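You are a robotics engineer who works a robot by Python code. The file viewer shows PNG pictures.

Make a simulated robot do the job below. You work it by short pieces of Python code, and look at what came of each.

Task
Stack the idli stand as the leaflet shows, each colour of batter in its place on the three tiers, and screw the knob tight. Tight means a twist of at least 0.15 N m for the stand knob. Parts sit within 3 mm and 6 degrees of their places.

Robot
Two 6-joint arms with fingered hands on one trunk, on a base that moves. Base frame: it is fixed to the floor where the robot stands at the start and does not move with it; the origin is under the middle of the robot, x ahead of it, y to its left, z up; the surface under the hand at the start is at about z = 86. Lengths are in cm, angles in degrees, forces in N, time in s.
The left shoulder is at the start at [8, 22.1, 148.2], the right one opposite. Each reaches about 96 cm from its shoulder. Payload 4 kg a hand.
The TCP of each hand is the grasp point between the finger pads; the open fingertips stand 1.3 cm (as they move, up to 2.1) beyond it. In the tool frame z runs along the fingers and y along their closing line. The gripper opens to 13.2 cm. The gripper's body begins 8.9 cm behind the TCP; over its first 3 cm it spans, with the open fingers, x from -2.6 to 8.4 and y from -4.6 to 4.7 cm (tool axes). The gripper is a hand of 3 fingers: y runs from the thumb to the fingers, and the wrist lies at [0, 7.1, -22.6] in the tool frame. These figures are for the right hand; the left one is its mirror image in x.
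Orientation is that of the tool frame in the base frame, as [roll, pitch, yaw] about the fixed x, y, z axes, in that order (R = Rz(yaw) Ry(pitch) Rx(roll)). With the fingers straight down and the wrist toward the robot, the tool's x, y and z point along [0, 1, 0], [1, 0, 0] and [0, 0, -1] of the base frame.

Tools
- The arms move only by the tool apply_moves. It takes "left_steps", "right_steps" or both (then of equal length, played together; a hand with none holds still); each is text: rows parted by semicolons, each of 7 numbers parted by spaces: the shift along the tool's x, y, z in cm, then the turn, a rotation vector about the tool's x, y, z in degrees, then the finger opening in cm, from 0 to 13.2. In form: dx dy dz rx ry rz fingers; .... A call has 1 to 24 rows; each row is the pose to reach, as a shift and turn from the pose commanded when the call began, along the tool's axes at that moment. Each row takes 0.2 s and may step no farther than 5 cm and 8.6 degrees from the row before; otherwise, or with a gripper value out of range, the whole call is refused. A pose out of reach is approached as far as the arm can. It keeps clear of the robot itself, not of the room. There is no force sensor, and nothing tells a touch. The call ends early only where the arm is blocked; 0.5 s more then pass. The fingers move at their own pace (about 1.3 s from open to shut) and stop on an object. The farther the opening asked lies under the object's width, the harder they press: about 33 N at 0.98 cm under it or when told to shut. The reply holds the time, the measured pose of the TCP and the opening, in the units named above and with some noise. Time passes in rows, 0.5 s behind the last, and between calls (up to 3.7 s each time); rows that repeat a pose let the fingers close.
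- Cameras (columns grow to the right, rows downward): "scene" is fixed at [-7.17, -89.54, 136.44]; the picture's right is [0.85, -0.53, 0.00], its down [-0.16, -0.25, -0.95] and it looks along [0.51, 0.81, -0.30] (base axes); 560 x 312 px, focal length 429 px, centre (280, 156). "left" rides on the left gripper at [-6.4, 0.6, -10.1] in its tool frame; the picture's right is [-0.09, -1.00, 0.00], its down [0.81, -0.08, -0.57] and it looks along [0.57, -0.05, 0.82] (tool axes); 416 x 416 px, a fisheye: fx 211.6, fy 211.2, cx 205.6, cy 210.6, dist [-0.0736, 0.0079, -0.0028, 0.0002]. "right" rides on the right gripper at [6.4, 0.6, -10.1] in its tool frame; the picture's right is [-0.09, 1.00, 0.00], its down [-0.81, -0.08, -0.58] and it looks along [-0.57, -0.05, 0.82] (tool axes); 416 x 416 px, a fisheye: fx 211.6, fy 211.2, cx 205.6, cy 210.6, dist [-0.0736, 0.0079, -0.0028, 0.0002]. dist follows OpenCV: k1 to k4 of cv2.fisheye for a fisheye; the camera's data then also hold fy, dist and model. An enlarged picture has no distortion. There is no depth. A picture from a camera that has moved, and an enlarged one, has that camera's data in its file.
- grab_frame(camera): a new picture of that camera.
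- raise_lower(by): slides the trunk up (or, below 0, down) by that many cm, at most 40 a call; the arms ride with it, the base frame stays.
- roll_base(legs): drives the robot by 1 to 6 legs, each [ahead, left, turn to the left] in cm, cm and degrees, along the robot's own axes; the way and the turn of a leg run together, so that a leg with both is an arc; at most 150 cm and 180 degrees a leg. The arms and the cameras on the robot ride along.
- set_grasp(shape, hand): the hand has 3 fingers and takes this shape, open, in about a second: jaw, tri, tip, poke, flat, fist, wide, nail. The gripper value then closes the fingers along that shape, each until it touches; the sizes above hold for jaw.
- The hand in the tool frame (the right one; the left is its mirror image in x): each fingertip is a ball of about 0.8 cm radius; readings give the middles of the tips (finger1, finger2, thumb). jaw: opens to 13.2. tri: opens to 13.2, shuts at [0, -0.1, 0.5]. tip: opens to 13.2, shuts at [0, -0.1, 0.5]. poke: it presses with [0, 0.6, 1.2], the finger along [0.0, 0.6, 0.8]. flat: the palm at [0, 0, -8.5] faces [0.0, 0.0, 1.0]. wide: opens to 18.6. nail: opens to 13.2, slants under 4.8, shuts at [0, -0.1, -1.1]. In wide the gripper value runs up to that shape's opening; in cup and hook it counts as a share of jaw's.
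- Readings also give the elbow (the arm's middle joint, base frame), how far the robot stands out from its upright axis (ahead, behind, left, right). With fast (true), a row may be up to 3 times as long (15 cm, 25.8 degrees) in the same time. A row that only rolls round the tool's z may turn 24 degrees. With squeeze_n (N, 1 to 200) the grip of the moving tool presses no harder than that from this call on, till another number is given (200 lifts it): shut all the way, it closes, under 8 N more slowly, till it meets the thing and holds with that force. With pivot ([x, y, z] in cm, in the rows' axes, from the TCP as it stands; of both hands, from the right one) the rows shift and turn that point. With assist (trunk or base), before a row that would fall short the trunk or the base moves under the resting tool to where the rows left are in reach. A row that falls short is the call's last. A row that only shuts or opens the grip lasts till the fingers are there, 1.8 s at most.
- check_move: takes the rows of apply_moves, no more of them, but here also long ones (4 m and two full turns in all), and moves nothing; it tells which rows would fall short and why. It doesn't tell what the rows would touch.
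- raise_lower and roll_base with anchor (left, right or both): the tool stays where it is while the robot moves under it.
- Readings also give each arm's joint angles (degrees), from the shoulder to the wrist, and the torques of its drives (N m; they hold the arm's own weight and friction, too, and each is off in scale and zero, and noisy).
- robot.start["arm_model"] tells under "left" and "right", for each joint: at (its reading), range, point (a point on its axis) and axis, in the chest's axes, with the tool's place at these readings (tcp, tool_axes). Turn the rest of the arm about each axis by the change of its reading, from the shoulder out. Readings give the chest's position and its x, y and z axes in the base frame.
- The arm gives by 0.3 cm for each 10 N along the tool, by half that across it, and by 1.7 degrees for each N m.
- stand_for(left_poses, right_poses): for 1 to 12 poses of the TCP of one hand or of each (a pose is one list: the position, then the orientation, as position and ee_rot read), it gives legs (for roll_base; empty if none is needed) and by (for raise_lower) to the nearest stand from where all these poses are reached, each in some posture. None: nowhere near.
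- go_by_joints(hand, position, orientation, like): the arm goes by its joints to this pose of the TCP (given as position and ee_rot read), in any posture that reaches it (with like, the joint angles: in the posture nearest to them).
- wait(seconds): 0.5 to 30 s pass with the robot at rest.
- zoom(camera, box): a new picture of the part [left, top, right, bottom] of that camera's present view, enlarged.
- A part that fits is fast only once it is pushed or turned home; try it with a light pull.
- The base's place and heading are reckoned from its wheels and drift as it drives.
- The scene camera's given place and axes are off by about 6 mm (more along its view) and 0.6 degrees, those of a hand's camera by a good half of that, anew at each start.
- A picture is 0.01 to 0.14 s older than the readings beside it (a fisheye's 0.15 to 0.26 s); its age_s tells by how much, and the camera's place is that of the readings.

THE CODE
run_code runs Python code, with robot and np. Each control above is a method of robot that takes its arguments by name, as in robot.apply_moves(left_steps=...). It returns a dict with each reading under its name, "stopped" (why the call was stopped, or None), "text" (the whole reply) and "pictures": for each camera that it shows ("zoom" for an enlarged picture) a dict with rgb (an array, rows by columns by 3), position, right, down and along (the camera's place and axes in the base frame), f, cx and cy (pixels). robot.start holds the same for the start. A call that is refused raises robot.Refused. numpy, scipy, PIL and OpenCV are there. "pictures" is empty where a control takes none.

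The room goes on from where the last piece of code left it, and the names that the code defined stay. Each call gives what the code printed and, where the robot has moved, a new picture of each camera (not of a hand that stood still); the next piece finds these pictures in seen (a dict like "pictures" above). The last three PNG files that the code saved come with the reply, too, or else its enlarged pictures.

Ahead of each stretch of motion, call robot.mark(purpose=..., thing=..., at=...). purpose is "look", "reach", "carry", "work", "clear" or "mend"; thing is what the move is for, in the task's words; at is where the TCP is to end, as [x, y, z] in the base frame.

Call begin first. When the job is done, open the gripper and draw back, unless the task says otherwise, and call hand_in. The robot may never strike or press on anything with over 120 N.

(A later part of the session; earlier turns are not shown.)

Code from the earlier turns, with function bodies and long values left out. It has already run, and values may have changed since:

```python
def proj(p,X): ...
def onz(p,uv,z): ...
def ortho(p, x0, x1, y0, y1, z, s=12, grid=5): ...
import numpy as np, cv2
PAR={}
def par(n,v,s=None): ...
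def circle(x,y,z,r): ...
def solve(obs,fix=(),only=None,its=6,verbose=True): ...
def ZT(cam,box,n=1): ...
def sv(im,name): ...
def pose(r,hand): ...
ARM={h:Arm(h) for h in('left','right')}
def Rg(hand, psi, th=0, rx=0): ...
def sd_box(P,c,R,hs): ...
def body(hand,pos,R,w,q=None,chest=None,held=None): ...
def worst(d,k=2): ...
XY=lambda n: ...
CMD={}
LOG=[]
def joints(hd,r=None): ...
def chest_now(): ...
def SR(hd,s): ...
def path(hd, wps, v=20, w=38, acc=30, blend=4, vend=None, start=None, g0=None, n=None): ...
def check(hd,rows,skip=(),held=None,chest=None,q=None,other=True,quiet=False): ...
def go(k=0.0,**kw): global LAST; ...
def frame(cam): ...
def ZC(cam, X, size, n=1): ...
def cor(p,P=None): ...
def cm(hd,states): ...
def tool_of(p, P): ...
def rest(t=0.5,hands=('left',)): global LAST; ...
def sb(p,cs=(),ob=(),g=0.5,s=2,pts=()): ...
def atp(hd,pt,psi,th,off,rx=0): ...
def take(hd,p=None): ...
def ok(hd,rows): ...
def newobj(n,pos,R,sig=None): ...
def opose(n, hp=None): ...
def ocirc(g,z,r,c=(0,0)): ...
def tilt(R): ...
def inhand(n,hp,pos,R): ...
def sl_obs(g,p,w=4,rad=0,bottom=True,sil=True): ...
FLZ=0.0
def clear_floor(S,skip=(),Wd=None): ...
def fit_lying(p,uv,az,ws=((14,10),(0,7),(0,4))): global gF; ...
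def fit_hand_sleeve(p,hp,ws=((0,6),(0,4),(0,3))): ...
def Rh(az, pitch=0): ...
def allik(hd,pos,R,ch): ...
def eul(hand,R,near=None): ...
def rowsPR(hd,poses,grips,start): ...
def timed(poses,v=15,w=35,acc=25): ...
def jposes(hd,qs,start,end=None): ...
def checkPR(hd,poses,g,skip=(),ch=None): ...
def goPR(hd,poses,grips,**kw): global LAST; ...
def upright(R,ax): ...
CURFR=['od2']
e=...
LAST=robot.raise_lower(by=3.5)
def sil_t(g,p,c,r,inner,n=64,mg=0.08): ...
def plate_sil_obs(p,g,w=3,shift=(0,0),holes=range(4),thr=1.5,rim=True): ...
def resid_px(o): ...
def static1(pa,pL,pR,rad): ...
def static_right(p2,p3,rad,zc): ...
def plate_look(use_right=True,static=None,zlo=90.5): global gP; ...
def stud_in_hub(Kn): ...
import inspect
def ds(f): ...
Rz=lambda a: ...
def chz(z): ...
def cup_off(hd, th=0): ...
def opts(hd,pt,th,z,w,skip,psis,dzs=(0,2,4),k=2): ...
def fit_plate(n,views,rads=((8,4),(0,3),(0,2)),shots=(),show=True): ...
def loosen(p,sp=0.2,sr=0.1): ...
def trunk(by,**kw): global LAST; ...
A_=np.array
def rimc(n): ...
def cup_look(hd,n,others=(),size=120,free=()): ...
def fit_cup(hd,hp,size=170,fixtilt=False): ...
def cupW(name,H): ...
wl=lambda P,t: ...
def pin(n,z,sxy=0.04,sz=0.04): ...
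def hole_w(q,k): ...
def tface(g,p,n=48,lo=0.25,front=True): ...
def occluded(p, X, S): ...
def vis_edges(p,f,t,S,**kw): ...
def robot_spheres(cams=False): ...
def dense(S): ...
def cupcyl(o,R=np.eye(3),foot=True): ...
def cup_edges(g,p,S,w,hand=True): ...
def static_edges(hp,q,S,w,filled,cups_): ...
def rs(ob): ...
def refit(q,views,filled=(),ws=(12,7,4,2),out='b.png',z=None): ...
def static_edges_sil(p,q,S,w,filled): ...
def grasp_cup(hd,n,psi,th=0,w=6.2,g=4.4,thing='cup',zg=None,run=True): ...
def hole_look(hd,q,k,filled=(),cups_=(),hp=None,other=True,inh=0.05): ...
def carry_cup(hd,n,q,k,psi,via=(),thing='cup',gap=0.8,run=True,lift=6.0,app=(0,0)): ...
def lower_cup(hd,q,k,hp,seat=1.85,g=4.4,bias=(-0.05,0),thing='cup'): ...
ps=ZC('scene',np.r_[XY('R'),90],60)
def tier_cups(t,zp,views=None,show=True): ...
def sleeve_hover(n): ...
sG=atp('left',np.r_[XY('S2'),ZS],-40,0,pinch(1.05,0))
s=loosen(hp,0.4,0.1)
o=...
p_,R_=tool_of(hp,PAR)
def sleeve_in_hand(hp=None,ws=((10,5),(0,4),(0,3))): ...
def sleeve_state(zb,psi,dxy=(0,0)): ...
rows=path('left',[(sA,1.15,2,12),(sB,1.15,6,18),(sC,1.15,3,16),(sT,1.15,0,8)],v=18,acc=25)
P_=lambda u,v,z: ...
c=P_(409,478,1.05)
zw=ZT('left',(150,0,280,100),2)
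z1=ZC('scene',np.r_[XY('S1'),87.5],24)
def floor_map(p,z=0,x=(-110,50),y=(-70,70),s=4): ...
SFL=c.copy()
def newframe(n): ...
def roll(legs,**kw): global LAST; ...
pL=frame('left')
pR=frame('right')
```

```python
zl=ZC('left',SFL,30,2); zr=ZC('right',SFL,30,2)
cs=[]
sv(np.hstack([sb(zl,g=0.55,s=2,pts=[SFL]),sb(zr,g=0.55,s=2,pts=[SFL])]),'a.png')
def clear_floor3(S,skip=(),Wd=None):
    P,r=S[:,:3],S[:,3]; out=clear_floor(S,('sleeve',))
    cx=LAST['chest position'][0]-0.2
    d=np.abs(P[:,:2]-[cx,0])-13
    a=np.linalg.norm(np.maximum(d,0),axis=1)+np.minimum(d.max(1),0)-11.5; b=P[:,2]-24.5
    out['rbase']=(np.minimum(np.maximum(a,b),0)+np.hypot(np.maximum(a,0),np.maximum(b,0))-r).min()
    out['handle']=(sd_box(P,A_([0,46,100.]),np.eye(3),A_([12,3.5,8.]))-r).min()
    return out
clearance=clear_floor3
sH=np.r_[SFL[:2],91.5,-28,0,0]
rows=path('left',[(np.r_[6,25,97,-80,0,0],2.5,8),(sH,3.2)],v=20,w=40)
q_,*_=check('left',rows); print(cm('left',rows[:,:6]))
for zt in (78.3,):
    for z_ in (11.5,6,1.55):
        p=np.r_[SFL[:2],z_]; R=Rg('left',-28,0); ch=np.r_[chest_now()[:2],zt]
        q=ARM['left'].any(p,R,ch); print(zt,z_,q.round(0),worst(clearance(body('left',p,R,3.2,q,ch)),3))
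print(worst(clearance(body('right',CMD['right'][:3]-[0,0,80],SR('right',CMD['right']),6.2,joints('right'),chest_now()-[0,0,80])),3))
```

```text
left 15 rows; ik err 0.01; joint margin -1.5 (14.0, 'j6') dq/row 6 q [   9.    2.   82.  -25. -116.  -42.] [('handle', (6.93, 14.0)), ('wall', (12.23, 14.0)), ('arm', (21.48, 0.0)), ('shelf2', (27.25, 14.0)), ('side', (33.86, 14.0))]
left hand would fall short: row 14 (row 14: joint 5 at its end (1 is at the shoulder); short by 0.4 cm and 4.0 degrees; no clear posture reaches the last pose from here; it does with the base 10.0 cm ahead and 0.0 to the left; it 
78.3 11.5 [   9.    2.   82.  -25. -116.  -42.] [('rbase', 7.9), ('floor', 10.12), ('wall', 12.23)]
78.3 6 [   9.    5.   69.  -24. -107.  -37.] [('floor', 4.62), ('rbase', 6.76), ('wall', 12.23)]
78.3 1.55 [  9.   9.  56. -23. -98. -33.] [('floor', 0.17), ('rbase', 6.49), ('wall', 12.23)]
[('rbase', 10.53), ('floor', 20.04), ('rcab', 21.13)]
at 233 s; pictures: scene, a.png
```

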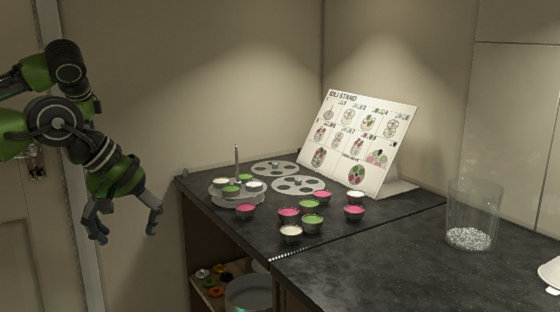

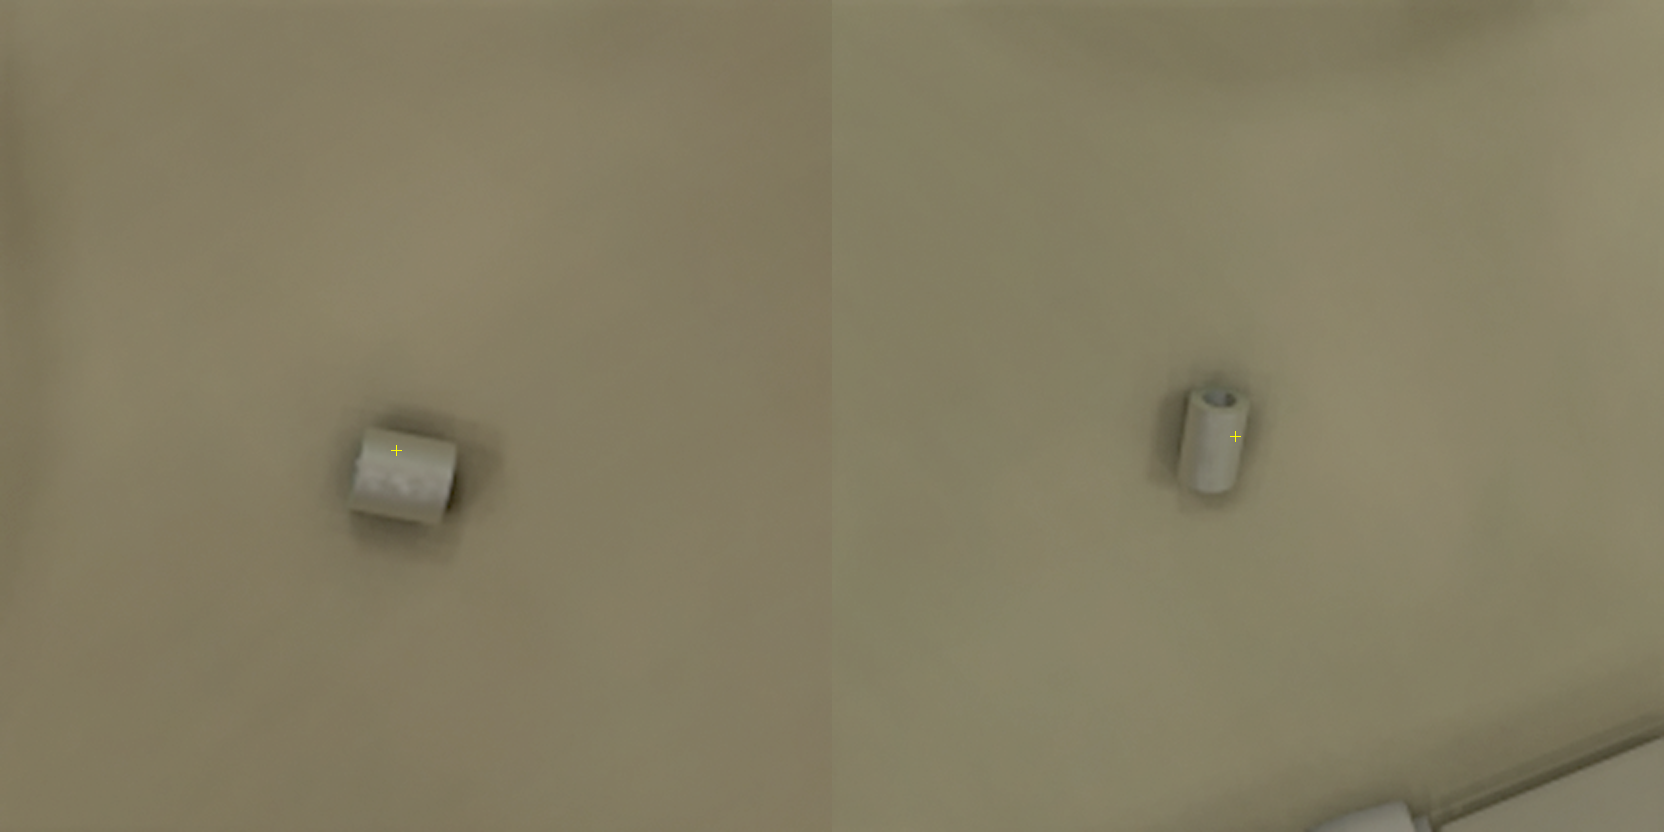

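```python
SF=onz(cor(zl),(404/2,477/2),1.05); print(SF, onz(cor(zr),((1213-832)/2,442/2),1.05))
sH=np.r_[SF[:2],87,-29,0,0]
rows=path('left',[(np.r_[6,25,95,-78,0,0],2.5,8),(sH,3.2)],v=20,w=40)
q_,*_=check('left',rows); ok('left',rows)
robot.mark(purpose='mend',thing='second sleeve, dropped to the floor',at=[round(float(SF[0]),1),round(float(SF[1]),1),1.5])
r=go(left=rows)
r=trunk(-40); r=trunk(-40); rest()
hp=frame('left'); z=ZC('left',SF,100)
uv=proj(cor(z),SF); sv(sb(z,g=0.55,s=2,pts=[SF]),'a.png')
```

```text
[ 5.56 31.5   1.05] [ 5.56 31.32  1.05]
left 14 rows; ik err 0.01; joint margin 6.3 (11.0, 'j6') dq/row 7 q [   8.    5.   71.  -24. -109.  -39.] [('handle', (6.82, 13.0)), ('wall', (12.12, 13.0)), ('arm', (21.47, 0.0)), ('shelf2', (25.91, 13.0)), ('side', (32.34, 13.0))]
t 236.1 left at [  5.52  31.43  87.02 -29.4   -0.1    0.1 ] off [-0.04 -0.07  0.02 -0.4  -0.1   0.1 ] grip 3.1 tips [[-1.17, 2.35, 0.48], [1.22, 2.35, 0.47], [-0.01, -2.55, 0.59]] q [9.2, 5.3, 0.0, 71.3, -24.4, -108.4, -38.9] tq [0.19, 10.26, 0.49, 6.88, -0.1, -0.47, 0.08] chest [-35.56, 0.46, 158.35] stopped None
t 241.7 left at [  5.62  31.4   47.07 -29.5   -0.1    0.1 ] off [ 0.06 -0.1  -0.15 -0.5  -0.1   0.1 ] grip 3.11 tips [[-1.17, 2.35, 0.48], [1.22, 2.35, 0.47], [-0.01, -2.55, 0.59]] q [9.1, 5.5, 0.0, 70.6, -24.3, -108.0, -38.6] tq [-0.33, 10.45, 0.6, 6.85, -0.18, -0.33, 0.05] chest [-35.61, 0.21, 118.57] stopped None
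t 241.7 right at [  6.05 -17.41  61.95 159.    15.3    0.1 ] off [-0.25 -0.37  0.04 -0.19 -0.02  0.1 ] grip 6.1 tips [[1.19, 3.78, 0.42], [-1.26, 3.86, 0.57], [0.03, -4.0, 0.42]] q [-4.4, -19.7, 0.0, 118.9, -5.8, -57.0, -148.5] tq [0.77, 3.86, 0.54, 9.78, 0.09, 0.6, -0.07] chest [-35.61, 0.21, 118.57] stopped None
t 247.0 left at [  5.49  31.39   7.1  -29.5   -0.1    0.1 ] off [-0.07 -0.11 -0.06 -0.5  -0.1   0.1 ] grip 3.11 tips [[-1.17, 2.35, 0.48], [1.22, 2.35, 0.47], [-0.01, -2.55, 0.59]] q [9.2, 5.5, 0.0, 70.7, -24.4, -108.1, -38.7] tq [-0.15, 10.41, 0.7, 6.89, -0.1, -0.34, 0.09] chest [-35.68, 0.24, 78.51] stopped None
t 247.0 right at [  6.01 -17.32  22.   159.    15.3    0.1 ] off [-0.29 -0.28  0.15 -0.19 -0.02  0.1 ] grip 6.1 tips [[1.19, 3.78, 0.42], [-1.26, 3.86, 0.57], [0.03, -4.0, 0.42]] q [-4.5, -19.6, 0.0, 118.9, -5.8, -57.1, -148.4] tq [0.62, 3.54, 0.15, 9.75, -0.01, 0.53, 0.07] chest [-35.68, 0.24, 78.51] stopped None
t 247.5 left at [  5.5   31.39   7.07 -29.5   -0.1    0.1 ] off [-0.06 -0.11 -0.09 -0.5  -0.1   0.1 ] grip 3.11 tips [[-1.17, 2.35, 0.48], [1.22, 2.35, 0.47], [-0.01, -2.55, 0.59]] q [9.2, 5.5, 0.0, 70.6, -24.4, -108.0, -38.7] tq [-0.07, 10.17, 0.48, 7.09, -0.18, -0.38, 0.02] chest [-35.68, 0.24, 78.51] stopped None
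at 248 s; pictures: scene, right, left, a.png
```

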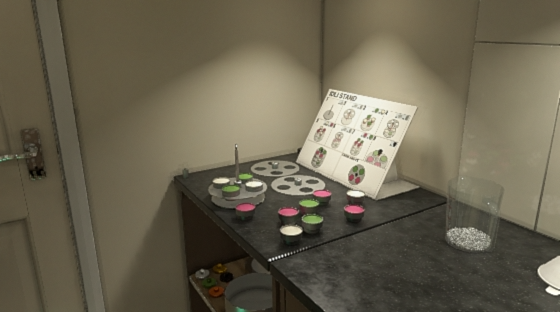

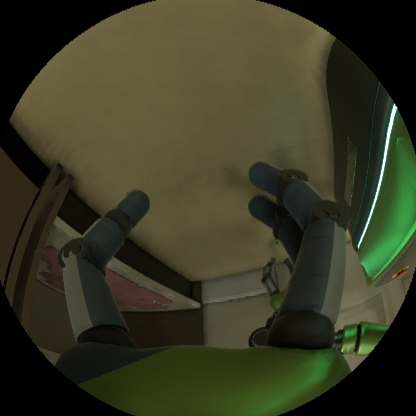

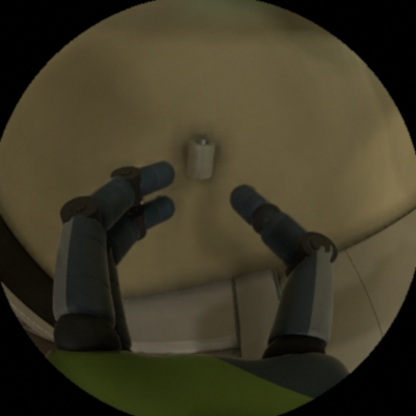

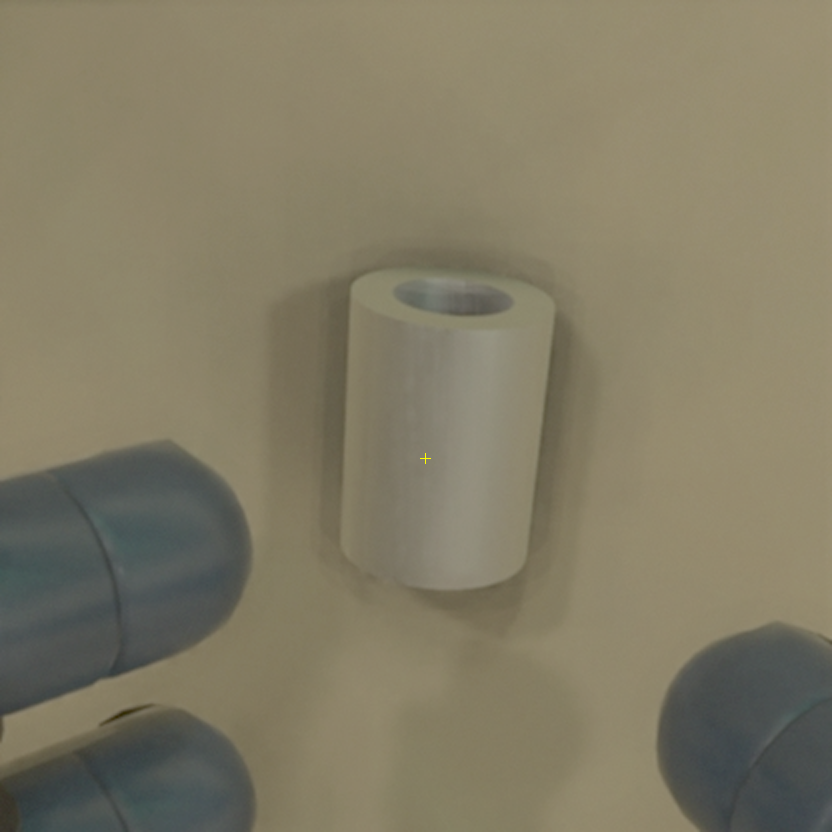

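```python
z=ZC('left',SF,100,3)
cen,az=fit_lying(z,(453/2,298/2),-121,ws=((0,5),(0,4),(0,3)))
take('left',hp)
gF=opose('fs'); print(gF(PAR)[0], tilt(gF(PAR)[1]))
print([k for k in ('FLZ',) ], FLZ)
```

```text
median |res| px 0.24 n 132
median |res| px 0.18 n 126
median |res| px 0.18 n 128
centre [ 5.25 31.27  1.05] axis az -118.67676131083458
left true [  5.17  31.53   7.1  -29.07  -0.05  -0.1 ] true-cmd [-0.39  0.03 -0.06 -0.07 -0.05 -0.1 ]
[ 4.58 30.04  1.04] [-28.68 -61.32]
['FLZ'] 0.0
at 248 s; pictures: a.png
```

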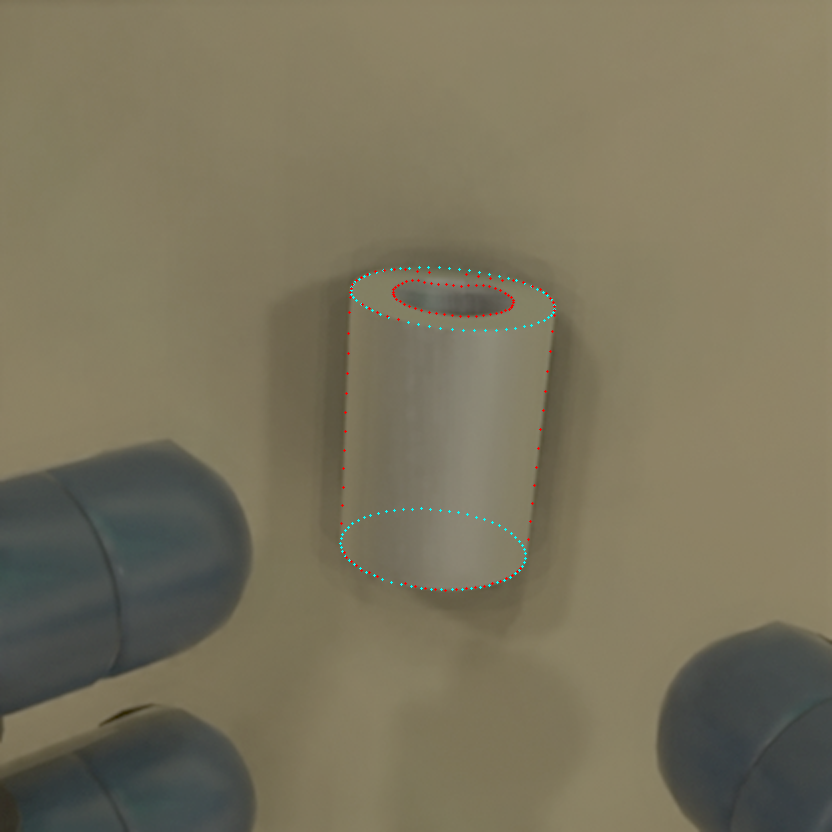

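```python
old=[r_ for r_ in LOG if r_['t']==62.2][0]
e=eul('left',pose(old,'left')[1],A_([-59,0,0])); print('earlier orientation',np.round(e,1))
rxs=float(np.round(e[2]))
sG=atp('left',cen+[0,0,0.03],az+90,0,A_([0.0,0.1,0.35]),rxs)
R=SR('left',sG); print(sG,[(sG[:3]+R@A_(t))[2].round(2) for t in ((1.2,1.78,0.42),(-1.2,1.78,0.42),(0,-1.58,0.26))])
sH=sG.copy(); sH[2]+=2.4
rows=path('left',[(sH,3.2,0.8),(sG,3.2,0,4)],v=8,acc=16)
check('left',rows); ok('left',rows)
r=go(left=rows); rest()
hp=frame('left'); s=loosen(hp,0.3,0.1); z=ZC('left',cen,110,3)
for rad,w in ((12,5),(0,4),(0,3)):
    o=[x for x in sl_obs(gF,z,w,rad) if x is not None]; solve(o,only=(s+'_p',),verbose=False)
take('left',hp); p_,R_=tool_of(hp,PAR); print('centre in tool',(R_.T@(cen-p_)).round(2),rs(o))
sv(sb(z,[ocirc(gF,0,'rs'),ocirc(gF,-2.8,'rs')],o,g=0.55,s=2),'a.png')
```

```text
Traceback (most recent call last):
  File "code155", line 2, in <module>
    e=eul('left',pose(old,'left')[1],A_([-59,0,0])); print('earlier orientation',np.round(e,1))
  File "code67", line 8, in eul
    if near is not None: psi+=360*round((near-psi)/360)
                                  ~~~~~^^^^^^^^^^^^^^^^
TypeError: type numpy.ndarray doesn't define __round__ method
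at 248 s; pictures: none, as the robot has not moved
```

```python
e=eul('left',pose(old,'left')[1],-59); print('earlier orientation',np.round(e,1))
rxs=float(np.round(e[2]))
sG=atp('left',cen+[0,0,0.03],az+90,0,A_([0.0,0.1,0.35]),rxs)
R=SR('left',sG); hts=[(sG[:3]+R@A_(t))[2].round(2) for t in ((1.2,1.78,0.42),(-1.2,1.78,0.42),(0,-1.58,0.26))]; print(sG,hts)
assert max(hts)-min(hts)<0.12
sH=sG.copy(); sH[2]+=2.4
rows=path('left',[(sH,3.2,0.8),(sG,3.2,0,4)],v=8,acc=16)
check('left',rows); ok('left',rows)
r=go(left=rows); rest()
hp=frame('left'); s=loosen(hp,0.3,0.1); z=ZC('left',cen,110,3)
for rad,w in ((12,5),(0,4),(0,3)):
    o=[x for x in sl_obs(gF,z,w,rad) if x is not None]; solve(o,only=(s+'_p',),verbose=False)
take('left',hp); p_,R_=tool_of(hp,PAR); print('centre in tool',(R_.T@(cen-p_)).round(2),rs(o))
sv(sb(z,[ocirc(gF,0,'rs'),ocirc(gF,-2.8,'rs')],o,g=0.55,s=2),'a.png')
```

```text
earlier orientation [-59.1   3.    1.7]
[  5.17  31.31   1.43 -28.68   0.     2.  ] [np.float64(0.95), np.float64(0.95), np.float64(1.23)]
Traceback (most recent call last):
  File "code156", line 5, in <module>
    assert max(hts)-min(hts)<0.12
           ^^^^^^^^^^^^^^^^^^^^^^
AssertionError
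at 248 s; pictures: none, as the robot has not moved
```

```python
sG=atp('left',cen+[0,0,0.03],az+90,0,A_([0.0,0.1,0.35]),-2.5)
R=SR('left',sG); hts=[(sG[:3]+R@A_(t))[2].round(2) for t in ((1.2,1.78,0.42),(-1.2,1.78,0.42),(0,-1.58,0.26))]; print(sG,hts)
assert max(hts)-min(hts)<0.12
sH=sG.copy(); sH[2]+=2.4
rows=path('left',[(sH,3.2,0.8),(sG,3.2,0,4)],v=8,acc=16)
check('left',rows); ok('left',rows)
r=go(left=rows); rest()
hp=frame('left'); s=loosen(hp,0.3,0.1); z=ZC('left',cen,110,3)
for rad,w in ((12,5),(0,4),(0,3)):
    o=[x for x in sl_obs(gF,z,w,rad) if x is not None]; solve(o,only=(s+'_p',),verbose=False)
take('left',hp); p_,R_=tool_of(hp,PAR); print('centre in tool',(R_.T@(cen-p_)).round(2),rs(o))
sv(sb(z,[ocirc(gF,0,'rs'),ocirc(gF,-2.8,'rs')],o,g=0.55,s=2),'a.png')
```

```text
[  5.15  31.32   1.42 -28.68   0.    -2.5 ] [np.float64(1.08), np.float64(1.08), np.float64(1.09)]
left 7 rows; ik err 0.01; joint margin 7.3 (0.0, 'j6') dq/row 3 q [  9.   8.  57. -22. -97. -34.] [('floor', (-0.07, 6.0)), ('rbase', (6.37, 5.0)), ('wall', (12.06, 6.0)), ('shelf2', (24.53, 0.0)), ('shelf', (25.81, 6.0))]
t 249.3 left at [  5.52  31.21   1.6  -29.    -0.1   -2.3 ] off [ 0.37 -0.11  0.18 -0.32 -0.1   0.2 ] grip 3.14 tips [[-1.17, 2.35, 0.48], [1.22, 2.35, 0.47], [0.0, -2.52, 0.39]] q [9.8, 8.5, 0.0, 57.0, -22.2, -96.4, -34.3] tq [-0.49, 10.4, 0.49, 5.61, -0.1, 0.17, 0.16] chest [-35.7, 0.22, 78.52] stopped None
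t 249.8 left at [  5.52  31.22   1.59 -28.9   -0.1   -2.1 ] off [ 0.37 -0.1   0.17 -0.22 -0.1   0.4 ] grip 3.14 tips [[-1.17, 2.35, 0.48], [1.22, 2.35, 0.47], [0.0, -2.52, 0.39]] q [9.7, 8.6, 0.0, 56.9, -22.2, -96.5, -34.2] tq [-0.13, 10.35, 0.57, 5.73, 0.0, 0.22, 0.13] chest [-35.7, 0.22, 78.51] stopped None
left true [  5.11  31.36   1.53 -28.62  -0.02  -2.25] true-cmd [-0.04  0.04  0.11  0.05 -0.02  0.25]
centre in tool [-0.02  0.15  0.49] [(0.13, 39), (0.18, 39), (0.1, 24), (0.08, 12), (0.07, 12)]
at 250 s; pictures: scene, left, a.png
```

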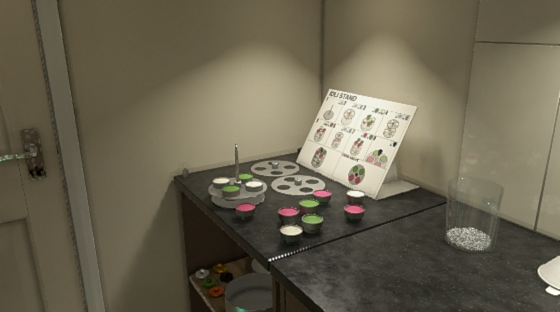

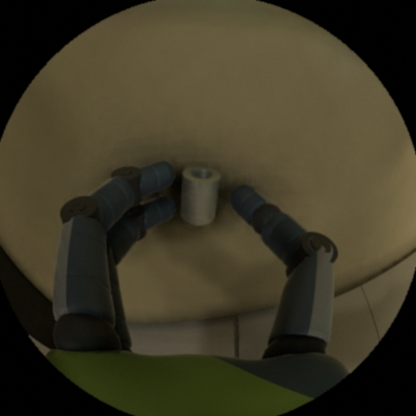

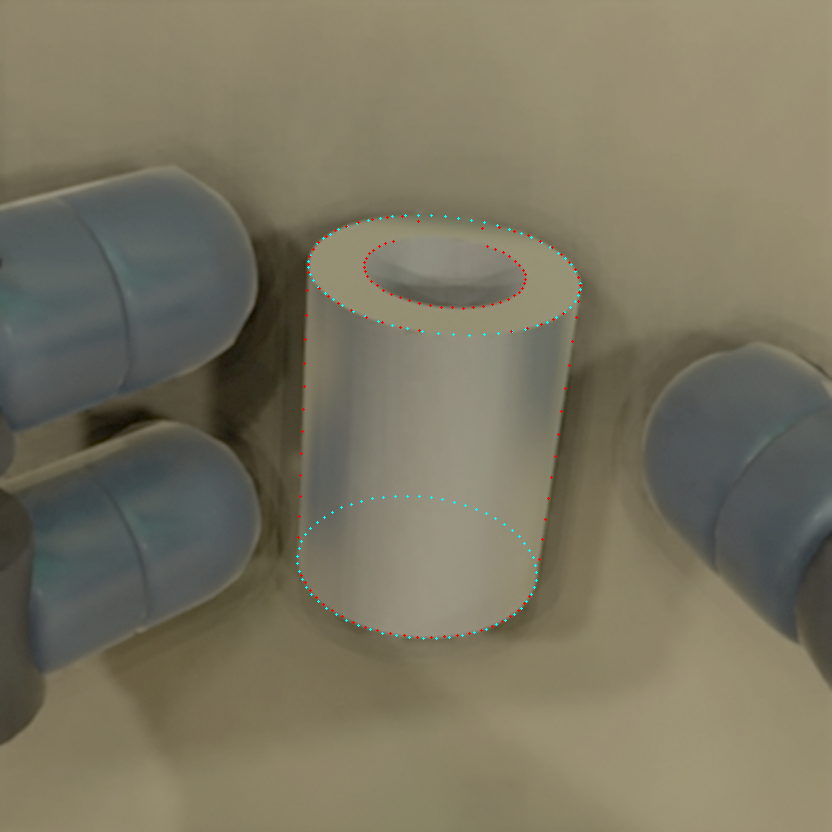

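```python
r=go(left=A_([np.r_[CMD['left'],1.5]]),squeeze_n=7); rest()
hp=frame('left')
inhand('hs',hp,*gF(PAR))
def sleeve_in_hand(hp=None,ws=((10,5),(0,4),(0,3)),n=2):
    hp=hp or frame('left'); g=opose('hs',hp); o_,R_=g(PAR); z=ZC('left',o_-1.2*R_[:,2],110,n)
    g,o=fit_hand_sleeve(z,hp,ws)
    o_,R_=g(PAR); print('top',o_.round(2),'tilt',tilt(R_).round(1),rs([x for x in o if x is not None]))
    sv(sb(z,[ocirc(g,0,'rs'),ocirc(g,0,'ri'),ocirc(g,-2.8,'rs')],[x for x in o if x is not None],g=0.6,s=2),'a.png')
    return hp
hp=sleeve_in_hand(hp)
```

```text
t 251.1 left at [  5.47  31.19   1.46 -29.    -0.1   -2.1 ] off [ 0.36 -0.17 -0.07 -0.38 -0.08  0.15] grip 2.04 tips [[-1.18, 1.5, 0.42], [1.24, 1.53, 0.47], [0.04, -1.89, 0.35]] q [9.8, 8.6, 0.0, 56.6, -22.3, -96.2, -34.2] tq [-0.58, 10.29, 0.52, 6.51, 0.44, 0.37, 0.01] chest [-35.69, 0.23, 78.5] stopped None
t 251.6 left at [  5.47  31.19   1.46 -29.    -0.1   -2.1 ] off [ 0.36 -0.17 -0.07 -0.38 -0.08  0.15] grip 2.04 tips [[-1.18, 1.5, 0.42], [1.24, 1.53, 0.47], [0.04, -1.89, 0.35]] q [9.8, 8.6, 0.0, 56.6, -22.3, -96.2, -34.2] tq [-0.73, 10.39, 0.43, 6.43, 0.37, 0.32, 0.02] chest [-35.69, 0.23, 78.51] stopped None
in tool: centre [-0.28  0.34  0.19] axis [-1.    0.01  0.  ]
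top [ 4.54 29.75  1.29] tilt [-28. -62.] [(0.98, 6), (0.93, 14), (1.39, 13), (0.6, 11)]
at 252 s; pictures: scene, left, a.png
```

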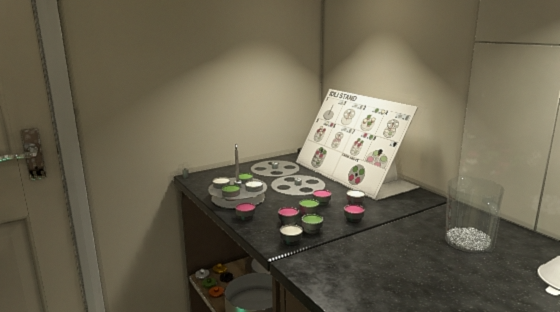

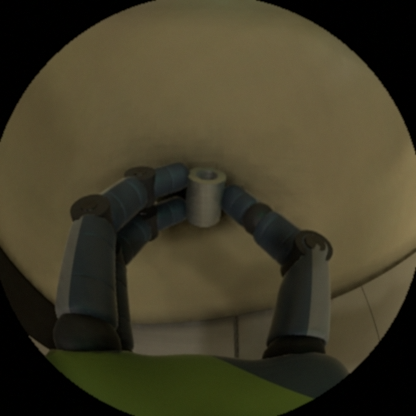

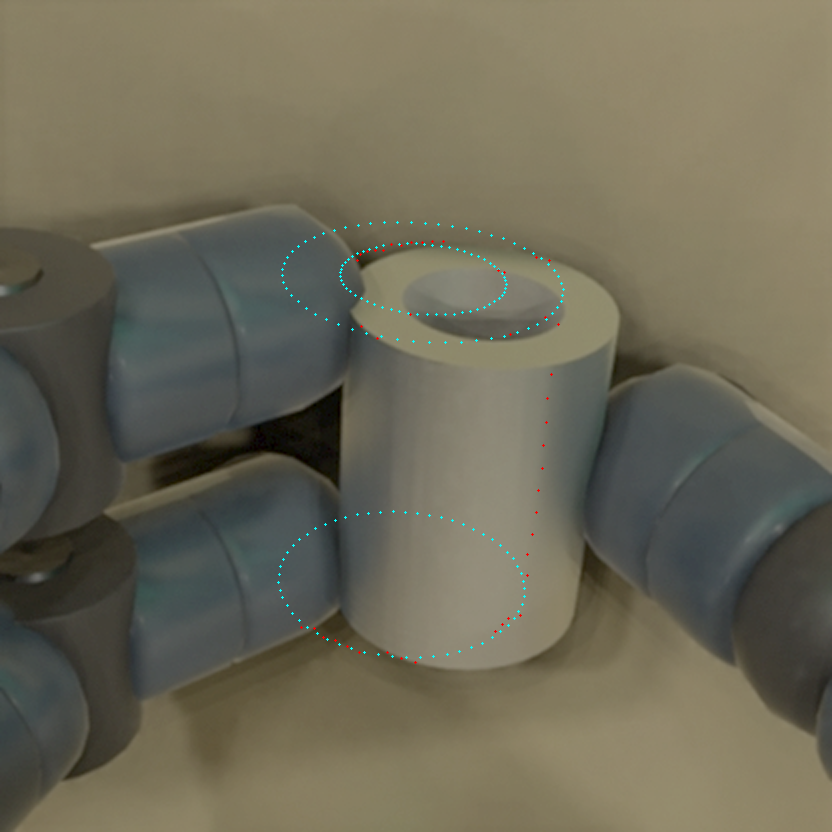

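```python
take('left',hp)
s1=CMD['left'].copy(); s1[2]+=1.2
r=go(left=path('left',[(s1,1.5)],v=4,acc=12)); rest()
hp=frame('left')
newobj('hs',A_([-1.42,-0.1,0.4]),A_([[0,0,-1.],[0,1,0],[1,0,0]]))
hp=sleeve_in_hand(hp,ws=((28,5),(0,5),(0,4),(0,3)))
```

```text
left true [  5.02  31.39   1.47 -28.71   0.04  -2.32] true-cmd [-0.08  0.03 -0.06 -0.08  0.05 -0.07]
t 253.5 left at [  5.69  31.33   2.49 -29.     0.    -2.4 ] off [ 0.67 -0.06 -0.18 -0.29 -0.04 -0.08] grip 1.87 tips [[-1.22, 1.48, 0.57], [1.24, 1.53, 0.47], [-0.06, -1.82, 0.36]] q [9.8, 7.7, 0.0, 59.9, -22.3, -98.3, -35.1] tq [-0.06, 10.08, 0.51, 6.91, -0.15, -0.49, -0.02] chest [-35.68, 0.24, 78.51] stopped None
t 254.0 left at [  5.67  31.33   2.5  -29.     0.    -2.4 ] off [ 0.65 -0.06 -0.17 -0.29 -0.04 -0.08] grip 1.87 tips [[-1.22, 1.48, 0.57], [1.24, 1.53, 0.47], [-0.06, -1.82, 0.36]] q [9.8, 7.7, 0.0, 60.0, -22.3, -98.3, -35.2] tq [-0.01, 10.15, 0.42, 6.68, -0.14, -0.41, 0.02] chest [-35.68, 0.24, 78.51] stopped None
in tool: centre [-0.03 -0.15  0.42] axis [-1.    0.01  0.01]
top [ 4.45 30.12  2.06] tilt [-28.1 -61.9] [(0.08, 40), (0.1, 39), (0.13, 24), (0.33, 10), (0.35, 12)]
at 254 s; pictures: scene, left, a.png
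```

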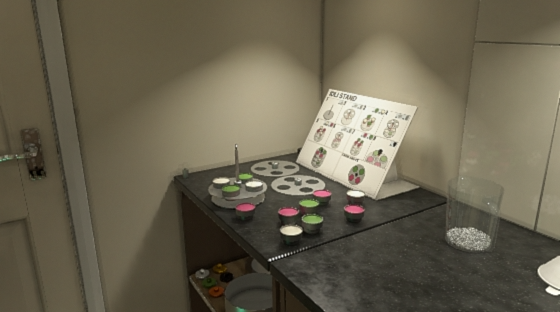

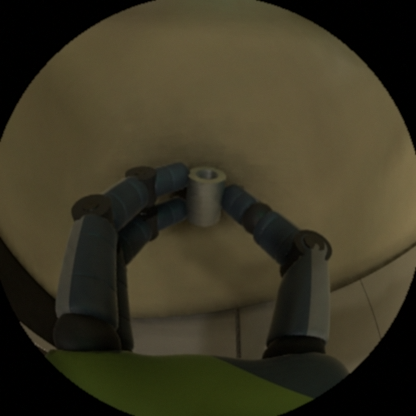

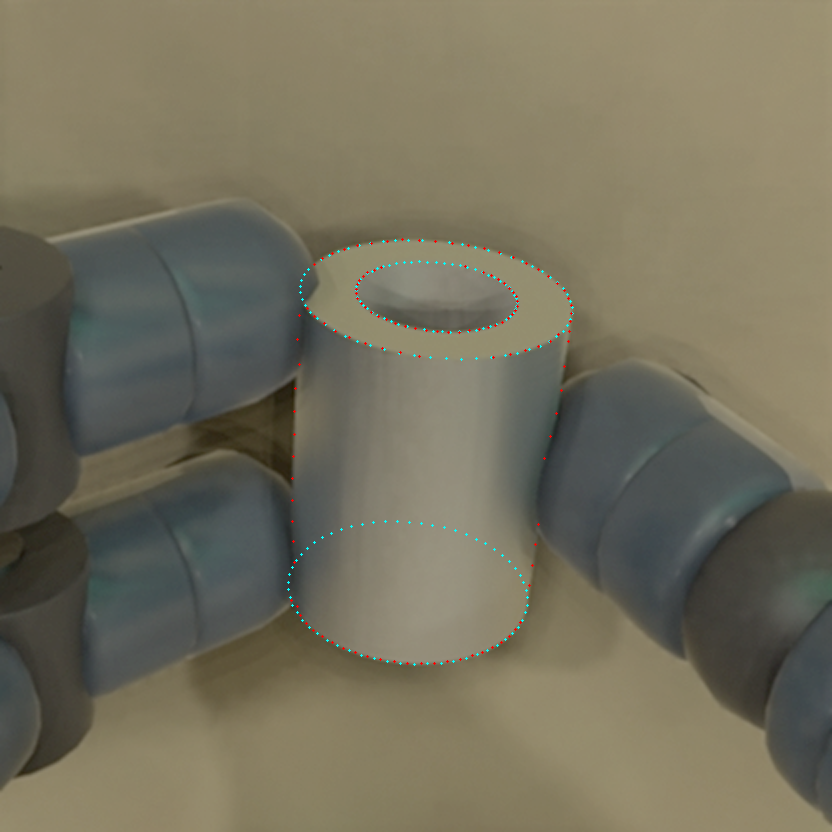

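```python
for i in range(2):
    rest(3)
    hp=sleeve_in_hand(ws=((6,5),(0,4),(0,3)))
    print([round(PAR['hs'+a],3) for a in 'xyzuv'])
```

```text
t 257.0 left at [  5.67  31.32   2.5  -29.     0.    -2.4 ] off [ 0.65 -0.07 -0.17 -0.29 -0.04 -0.08] grip 1.82 tips [[-1.22, 1.48, 0.57], [1.24, 1.53, 0.47], [-0.06, -1.82, 0.36]] q [9.8, 7.7, 0.0, 60.0, -22.3, -98.3, -35.2] tq [-0.08, 10.25, 0.57, 6.61, -0.16, -0.38, 0.01] chest [-35.68, 0.24, 78.51] stopped None
in tool: centre [-0.02 -0.16  0.43] axis [-1.    0.01  0.01]
top [ 4.43 30.12  2.04] tilt [-28.3 -61.7] [(0.09, 39), (0.11, 41), (0.22, 24), (0.33, 10), (0.61, 12)]
[np.float64(-1.422), np.float64(-0.148), np.float64(0.446), np.float64(-0.412), np.float64(0.52)]
t 260.0 left at [  5.67  31.32   2.5  -29.     0.    -2.4 ] off [ 0.65 -0.07 -0.17 -0.29 -0.04 -0.08] grip 1.82 tips [[-1.22, 1.48, 0.57], [1.24, 1.53, 0.47], [-0.06, -1.82, 0.36]] q [9.8, 7.7, 0.0, 60.0, -22.3, -98.3, -35.2] tq [-0.16, 10.46, 0.45, 6.52, -0.17, -0.42, 0.03] chest [-35.68, 0.24, 78.51] stopped None
in tool: centre [-0.02 -0.17  0.44] axis [-1.    0.01  0.01]
top [ 4.43 30.14  2.04] tilt [-28.3 -61.7] [(0.11, 39), (0.11, 41), (0.27, 24), (0.43, 10), (0.75, 12)]
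[np.float64(-1.422), np.float64(-0.155), np.float64(0.448), np.float64(-0.42), np.float64(0.513)]
at 260 s; pictures: scene, a.png
```

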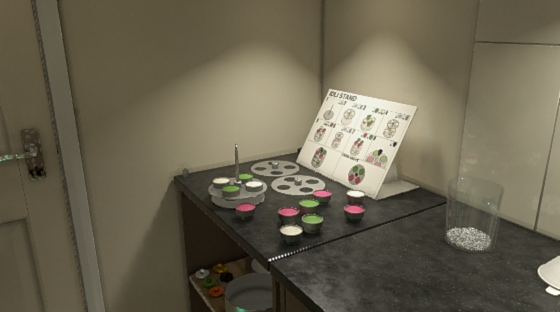

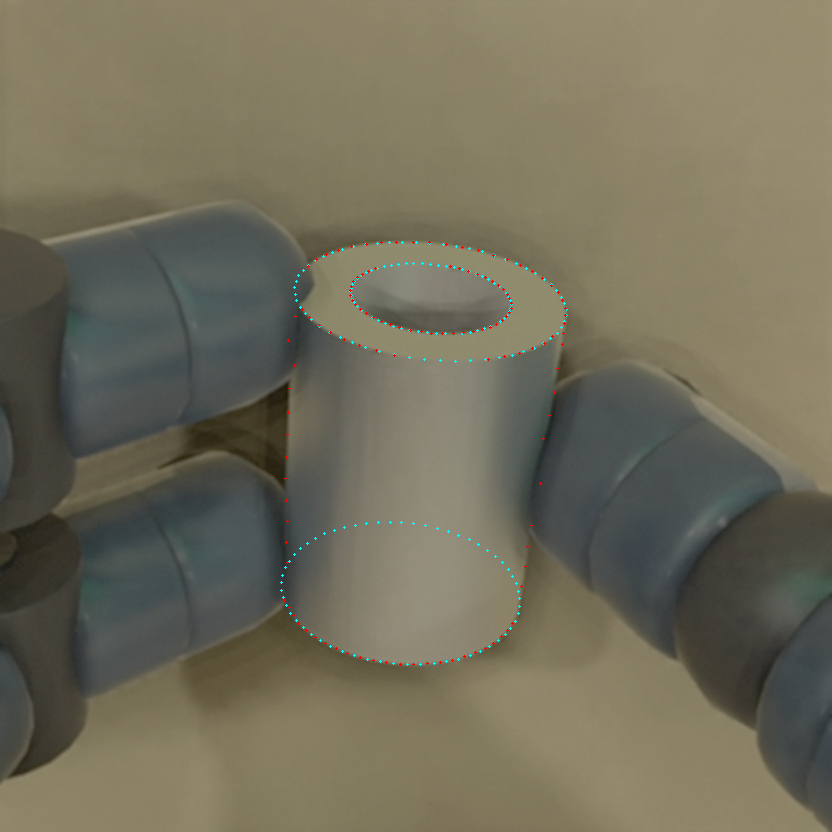

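```python
take('left',hp)
r=trunk(40); r=trunk(39.8)
hp=sleeve_in_hand(ws=((6,5),(0,4),(0,3)))
chF=A_([4.3,-0.1,158.0])
for az in (-60,-45,-30,-15,0,15,30,45):
    out=[]
    for zc in (105.3,94.8):
        R=Rh(az); p=np.r_[XY('R'),zc]-R@A_([0,-0.15,0.44])
        out.append([(q.round(0).astype(int).tolist()) for q in allik('left',p,R,chF)])
    print(az,out)
print(joints('left'))
for r_ in LOG:
    if 60<r_['t']<112: print(r_['t'],r_['left_position'],r_['left_joint angles'],r_['robot x, y, heading'])
```

```text
left true [  5.24  31.32   2.49 -28.73  -0.12  -2.53] true-cmd [ 0.21 -0.07 -0.18 -0.03 -0.16 -0.21]
t 265.7 left at [  5.65  31.2   42.45 -29.    -0.1   -2.3 ] off [ 0.41 -0.12  0.45 -0.27  0.02  0.23] grip 1.89 tips [[-1.24, 1.52, 0.37], [1.24, 1.53, 0.47], [-0.06, -1.82, 0.36]] q [9.8, 7.2, 0.0, 61.6, -22.3, -99.3, -35.6] tq [-0.02, 10.68, 0.59, 6.61, -0.15, -0.32, 0.09] chest [-35.66, 0.21, 118.02] stopped None
t 265.7 right at [  6.01 -17.28  61.83 159.    15.3    0.1 ] off [-0.29 -0.24  0.47 -0.19 -0.02  0.1 ] grip 6.1 tips [[1.19, 3.78, 0.42], [-1.26, 3.86, 0.57], [0.03, -4.0, 0.42]] q [-4.5, -19.6, 0.0, 119.6, -5.8, -57.7, -148.5] tq [0.81, 3.74, -0.33, 10.59, 0.02, 0.38, -0.09] chest [-35.66, 0.21, 118.02] stopped None
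t 271.4 left at [  5.79  31.28  82.29 -29.    -0.2   -2.5 ] off [ 0.55 -0.04  0.44 -0.27 -0.08  0.03] grip 1.91 tips [[-1.24, 1.52, 0.37], [1.18, 1.41, 0.32], [-0.06, -1.82, 0.36]] q [9.7, 7.3, 0.0, 61.3, -22.3, -99.2, -35.5] tq [-0.14, 9.92, 0.5, 7.11, -0.17, -0.49, -0.02] chest [-35.54, 0.22, 157.87] stopped None
t 271.4 right at [  6.05 -17.28 101.69 159.    15.3    0.1 ] off [-0.25 -0.24  0.48 -0.19 -0.02  0.1 ] grip 6.1 tips [[1.19, 3.78, 0.42], [-1.26, 3.86, 0.57], [0.03, -4.0, 0.42]] q [-4.6, -19.7, 0.0, 119.7, -5.9, -57.7, -148.4] tq [0.02, 3.46, 0.22, 10.72, -0.03, 0.41, 0.02] chest [-35.54, 0.22, 157.87] stopped None
in tool: centre [-0.01 -0.21  0.43] axis [-1.    0.02 -0.  ]
top [ 4.53 30.25 81.75] tilt [-27.5 -62.5] [(0.35, 34), (0.28, 48), (0.64, 24), (1.03, 12), (1.44, 11)]
-60 [[], []]
-45 [[], [[38, 5, 42, 66, -114, -48], [38, 5, 42, -114, 114, 132]]]
-30 [[[39, -18, 86, 83, -108, -22], [39, -18, 86, -97, 108, 158]], [[39, -6, 54, 77, -104, -43], [39, -6, 54, -103, 104, 137]]]
-15 [[[35, -26, 92, 90, -90, -24], [35, -26, 92, -90, 90, 156]], [[35, -15, 62, 90, -90, -43], [35, -15, 62, -90, 90, 137]]]
0 [[[19, -33, 95, 105, -63, -31], [19, -33, 95, -75, 63, 149]], [[19, -21, 66, 113, -69, -49], [20, -21, 66, -67, 69, 131]]]
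15 [[[-13, -34, 96, 156, -31, -69], [-13, -34, 96, -24, 31, 111]], [[-13, -23, 67, 164, -47, -79], [-13, -23, 67, -16, 47, 101]]]
30 [[[-39, -30, 94, -128, -38, -135], [-39, -30, 94, 52, 38, 45]], [[-40, -19, 65, -141, -51, -117], [-40, -19, 65, 39, 51, 63]]]
45 [[[-49, -23, 90, -105, -57, -153], [-49, -23, 90, 75, 57, 27]], [[-49, -11, 59, -116, -64, -132], [-49, -11, 59, 64, 64, 48]]]
[  9.7   7.3  61.3 -22.3 -99.2 -35.5]
60.3 [33.37, 42.25, 1.56] [16.2, 23.7, 0.0, 40.6, -41.6, -78.2, -59.8] [-17.75, 0.15, -0.1]
62.2 [33.12, 42.27, 1.4] [16.3, 23.5, 0.0, 40.8, -41.7, -78.2, -59.8] [-17.75, 0.15, -0.1]
65.0 [29.16, 38.4, 5.32] [12.2, 7.9, 0.0, 70.4, -40.8, -89.3, -64.0] [-17.75, 0.15, -0.1]
111.6 [51.71, 37.66, 87.94] [13.3, 4.0, 0.0, 80.1, -39.9, -76.3, -96.8] [4.12, -0.04, -0.4]
at 271 s; pictures: scene, right, left, a.png
```

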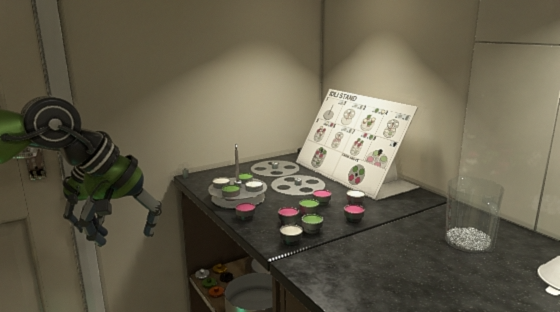

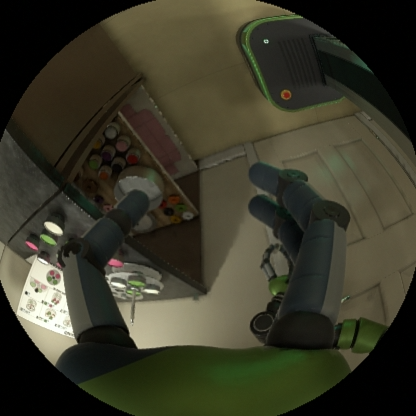

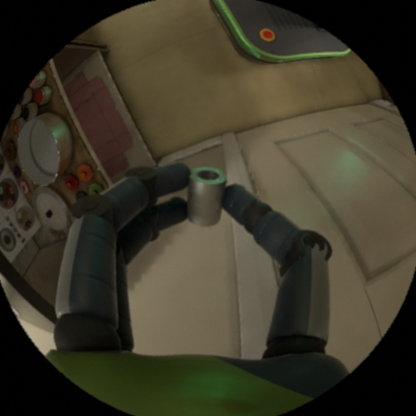

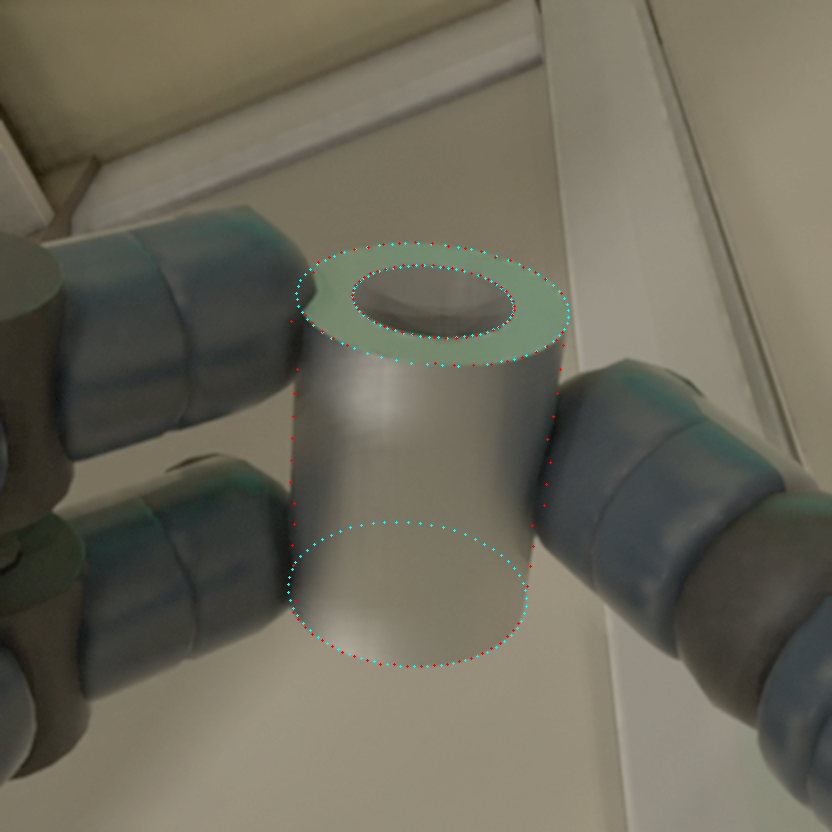

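```python
take('left',hp)
CP={'left':(CMD['left'][:3].copy(),SR('left',CMD['left']))}
ch=chest_now()
def cmPR(hd,poses,g=1.5): return robot.check_move(**{hd+'_steps':rowsPR(hd,poses,[g]*len(poses),CP[hd])})['text'][:260]
hsO,hsR=opose('hs')(PAR); hsC=hsO-1.4*hsR[:,2]
for bx in (4.3,-4,-12):
    sh=A_([ch[0]-bx,0,0])
    for az in (0,10):
        R=Rh(az); P=[(np.r_[XY('R'),zc]+sh-R@hsC,R) for zc in (105.5,100,94.8)]
        qs=[allik('left',p,R,ch) for p,_ in P]
        q1=[q for q in qs[0] if q[4]<0][0]
        poses=timed(jposes('left',[q1],CP['left'],P[0]),v=40,w=100,acc=200)
        print(bx,az,[[q.round(0).astype(int).tolist() for q in l if q[4]<0] for l in qs],len(poses),cmPR('left',list(poses)+P[1:]))
```

```text
left true [  5.35  31.41  82.18 -28.77  -0.05  -2.51] true-cmd [ 0.12  0.09  0.33 -0.04  0.08  0.01]
4.3 0 [[[18, -33, 97, 105, -62, -30]], [[18, -28, 83, 109, -64, -39]], [[18, -22, 67, 113, -68, -49]]] 8 left hand would fall short: row 8, 9 (row 8: the arm would meet the robot's body; short by 3.4 cm and 11.0 degrees; another posture of the arm reaches the last pose; with assist the robot looks for a place from which the rows are in reach)
left fingertips at t
4.3 10 [[[-3, -35, 97, 132, -38, -49]], [[-3, -30, 84, 139, -44, -58]], [[-3, -23, 68, 144, -51, -65]]] 9 every row is in reach
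left fingertips at the last pose, as now bent (base frame): [[6.2, 20.0, 96.1], [6.2, 19.9, 93.7], [6.8, 16.7, 94.9]]
-4 0 [[[11, -22, 91, 107, -54, -27]], [[11, -18, 77, 113, -57, -37]], [[11, -11, 60, 118, -61, -48]]] 8 every row is in reach
left fingertips at the last pose, as now bent (base frame): [[14.8, 20.0, 96.1], [14.8, 19.9, 93.7], [14.8, 16.6, 94.9]]
-4 10 [[[-2, -24, 92, 125, -35, -40]], [[-2, -19, 78, 134, -41, -52]], [[-2, -13, 62, 141, -49, -61]]] 9 every row is in reach
left fingertips at the last pose, as now bent (base frame): [[14.5, 20.0, 96.1], [14.5, 19.9, 93.7], [15.1, 16.7, 94.9]]
-12 0 [[[8, -11, 82, 106, -50, -25]], [[8, -6, 67, 114, -54, -37]], [[8, 1, 48, 121, -59, -50]]] 8 every row is in reach
left fingertips at the last pose, as now bent (base frame): [[22.8, 20.0, 96.1], [22.8, 19.9, 93.7], [22.8, 16.6, 94.9]]
-12 10 [[[-1, -13, 84, 120, -34, -35]], [[-1, -8, 69, 131, -40, -49]], [[-1, -1, 50, 140, -49, -61]]] 9 every row is in reach
left fingertips at the last pose, as now bent (base frame): [[22.5, 20.0, 96.1], [22.5, 19.9, 93.7], [23.1, 16.6, 94.9]]
at 271 s; pictures: scene
```

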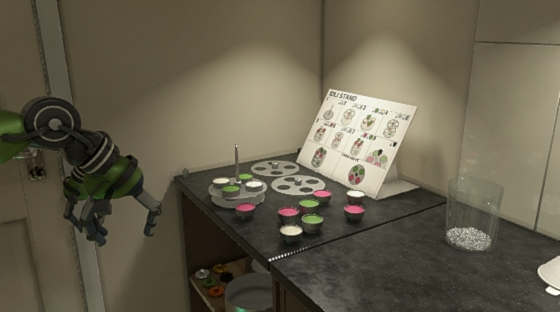

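```python
AZ=11
sh=A_([ch[0]-4.3,0.3,0])
R=upright(Rh(AZ),hsR[:,2]); pT=np.r_[XY('R'),107.8]+sh-R@hsC
q1=[q for q in allik('left',pT,R,ch) if q[4]<0][0]; print(q1.round(0))
qm=(joints('left')+q1)/2; qm[4]=-62
poses=timed(jposes('left',[qm,q1],CP['left'],(pT,R)),v=18,w=34,acc=25)
checkPR('left',poses,2.0); print(A_([p for p,_ in poses]).round(0)[::2].tolist())
robot.mark(purpose='mend',thing='second sleeve, back to the rod',at=[45.9,18.6,105.5])
goPR('left',poses,1.5)
hp=frame('left'); CMD['left']=np.r_[pT,0,0,0]
hp=sleeve_in_hand(hp,ws=((8,5),(0,4),(0,3)))
```

```text
[ -3. -37. 103. 129. -34. -46.]
27 rows, margin 16 dq 7 [ -3. -37. 103. 129. -34. -46.] [('handle', (6.91, 0)), ('wall', (12.21, 0)), ('shelf2', (25.27, 12)), ('rcab', (30.06, 12)), ('side', (32.3, 0))]
[[5.0, 31.0, 82.0], [6.0, 28.0, 81.0], [6.0, 23.0, 81.0], [7.0, 17.0, 82.0], [8.0, 13.0, 84.0], [9.0, 10.0, 87.0], [10.0, 8.0, 91.0], [10.0, 7.0, 95.0], [10.0, 8.0, 99.0], [10.0, 10.0, 103.0], [9.0, 12.0, 105.0], [8.0, 15.0, 107.0], [6.0, 18.0, 108.0], [6.0, 19.0, 108.0]]
t 276.7 at [  7.25  16.81 107.57] off [ 0.31 -0.17  0.08] [ 0.28 -0.14 -0.16] grip 1.91 [[-1.24, 1.52, 0.37], [1.18, 1.41, 0.32], [-0.06, -1.82, 0.36]] q [-1.9, -34.4, 0.0, 100.1, 120.8, -37.4, -45.9] tq [0.2, -2.25, 0.55, 7.98, 0.56, -0.56, -0.18] None
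t 277.7 at [  5.97  18.69 107.88] off [ 0.19 -0.35  0.08] [ 0.35 -0.11 -0.5 ] grip 1.91 [[-1.24, 1.52, 0.37], [1.18, 1.41, 0.32], [-0.06, -1.82, 0.36]] q [-2.9, -37.0, 0.0, 102.7, 129.3, -34.0, -46.3] tq [-0.57, -2.96, 0.47, 8.3, 0.44, -0.66, -0.16] None
in tool: centre [-0.03 -0.2   0.45] axis [-1.    0.03  0.01]
top [  6.26  18.89 109.33] tilt [0.9 0.4] [(0.43, 33), (0.3, 48), (0.7, 24), (1.36, 9), (1.46, 11)]
at 278 s; pictures: scene, left, a.png
```

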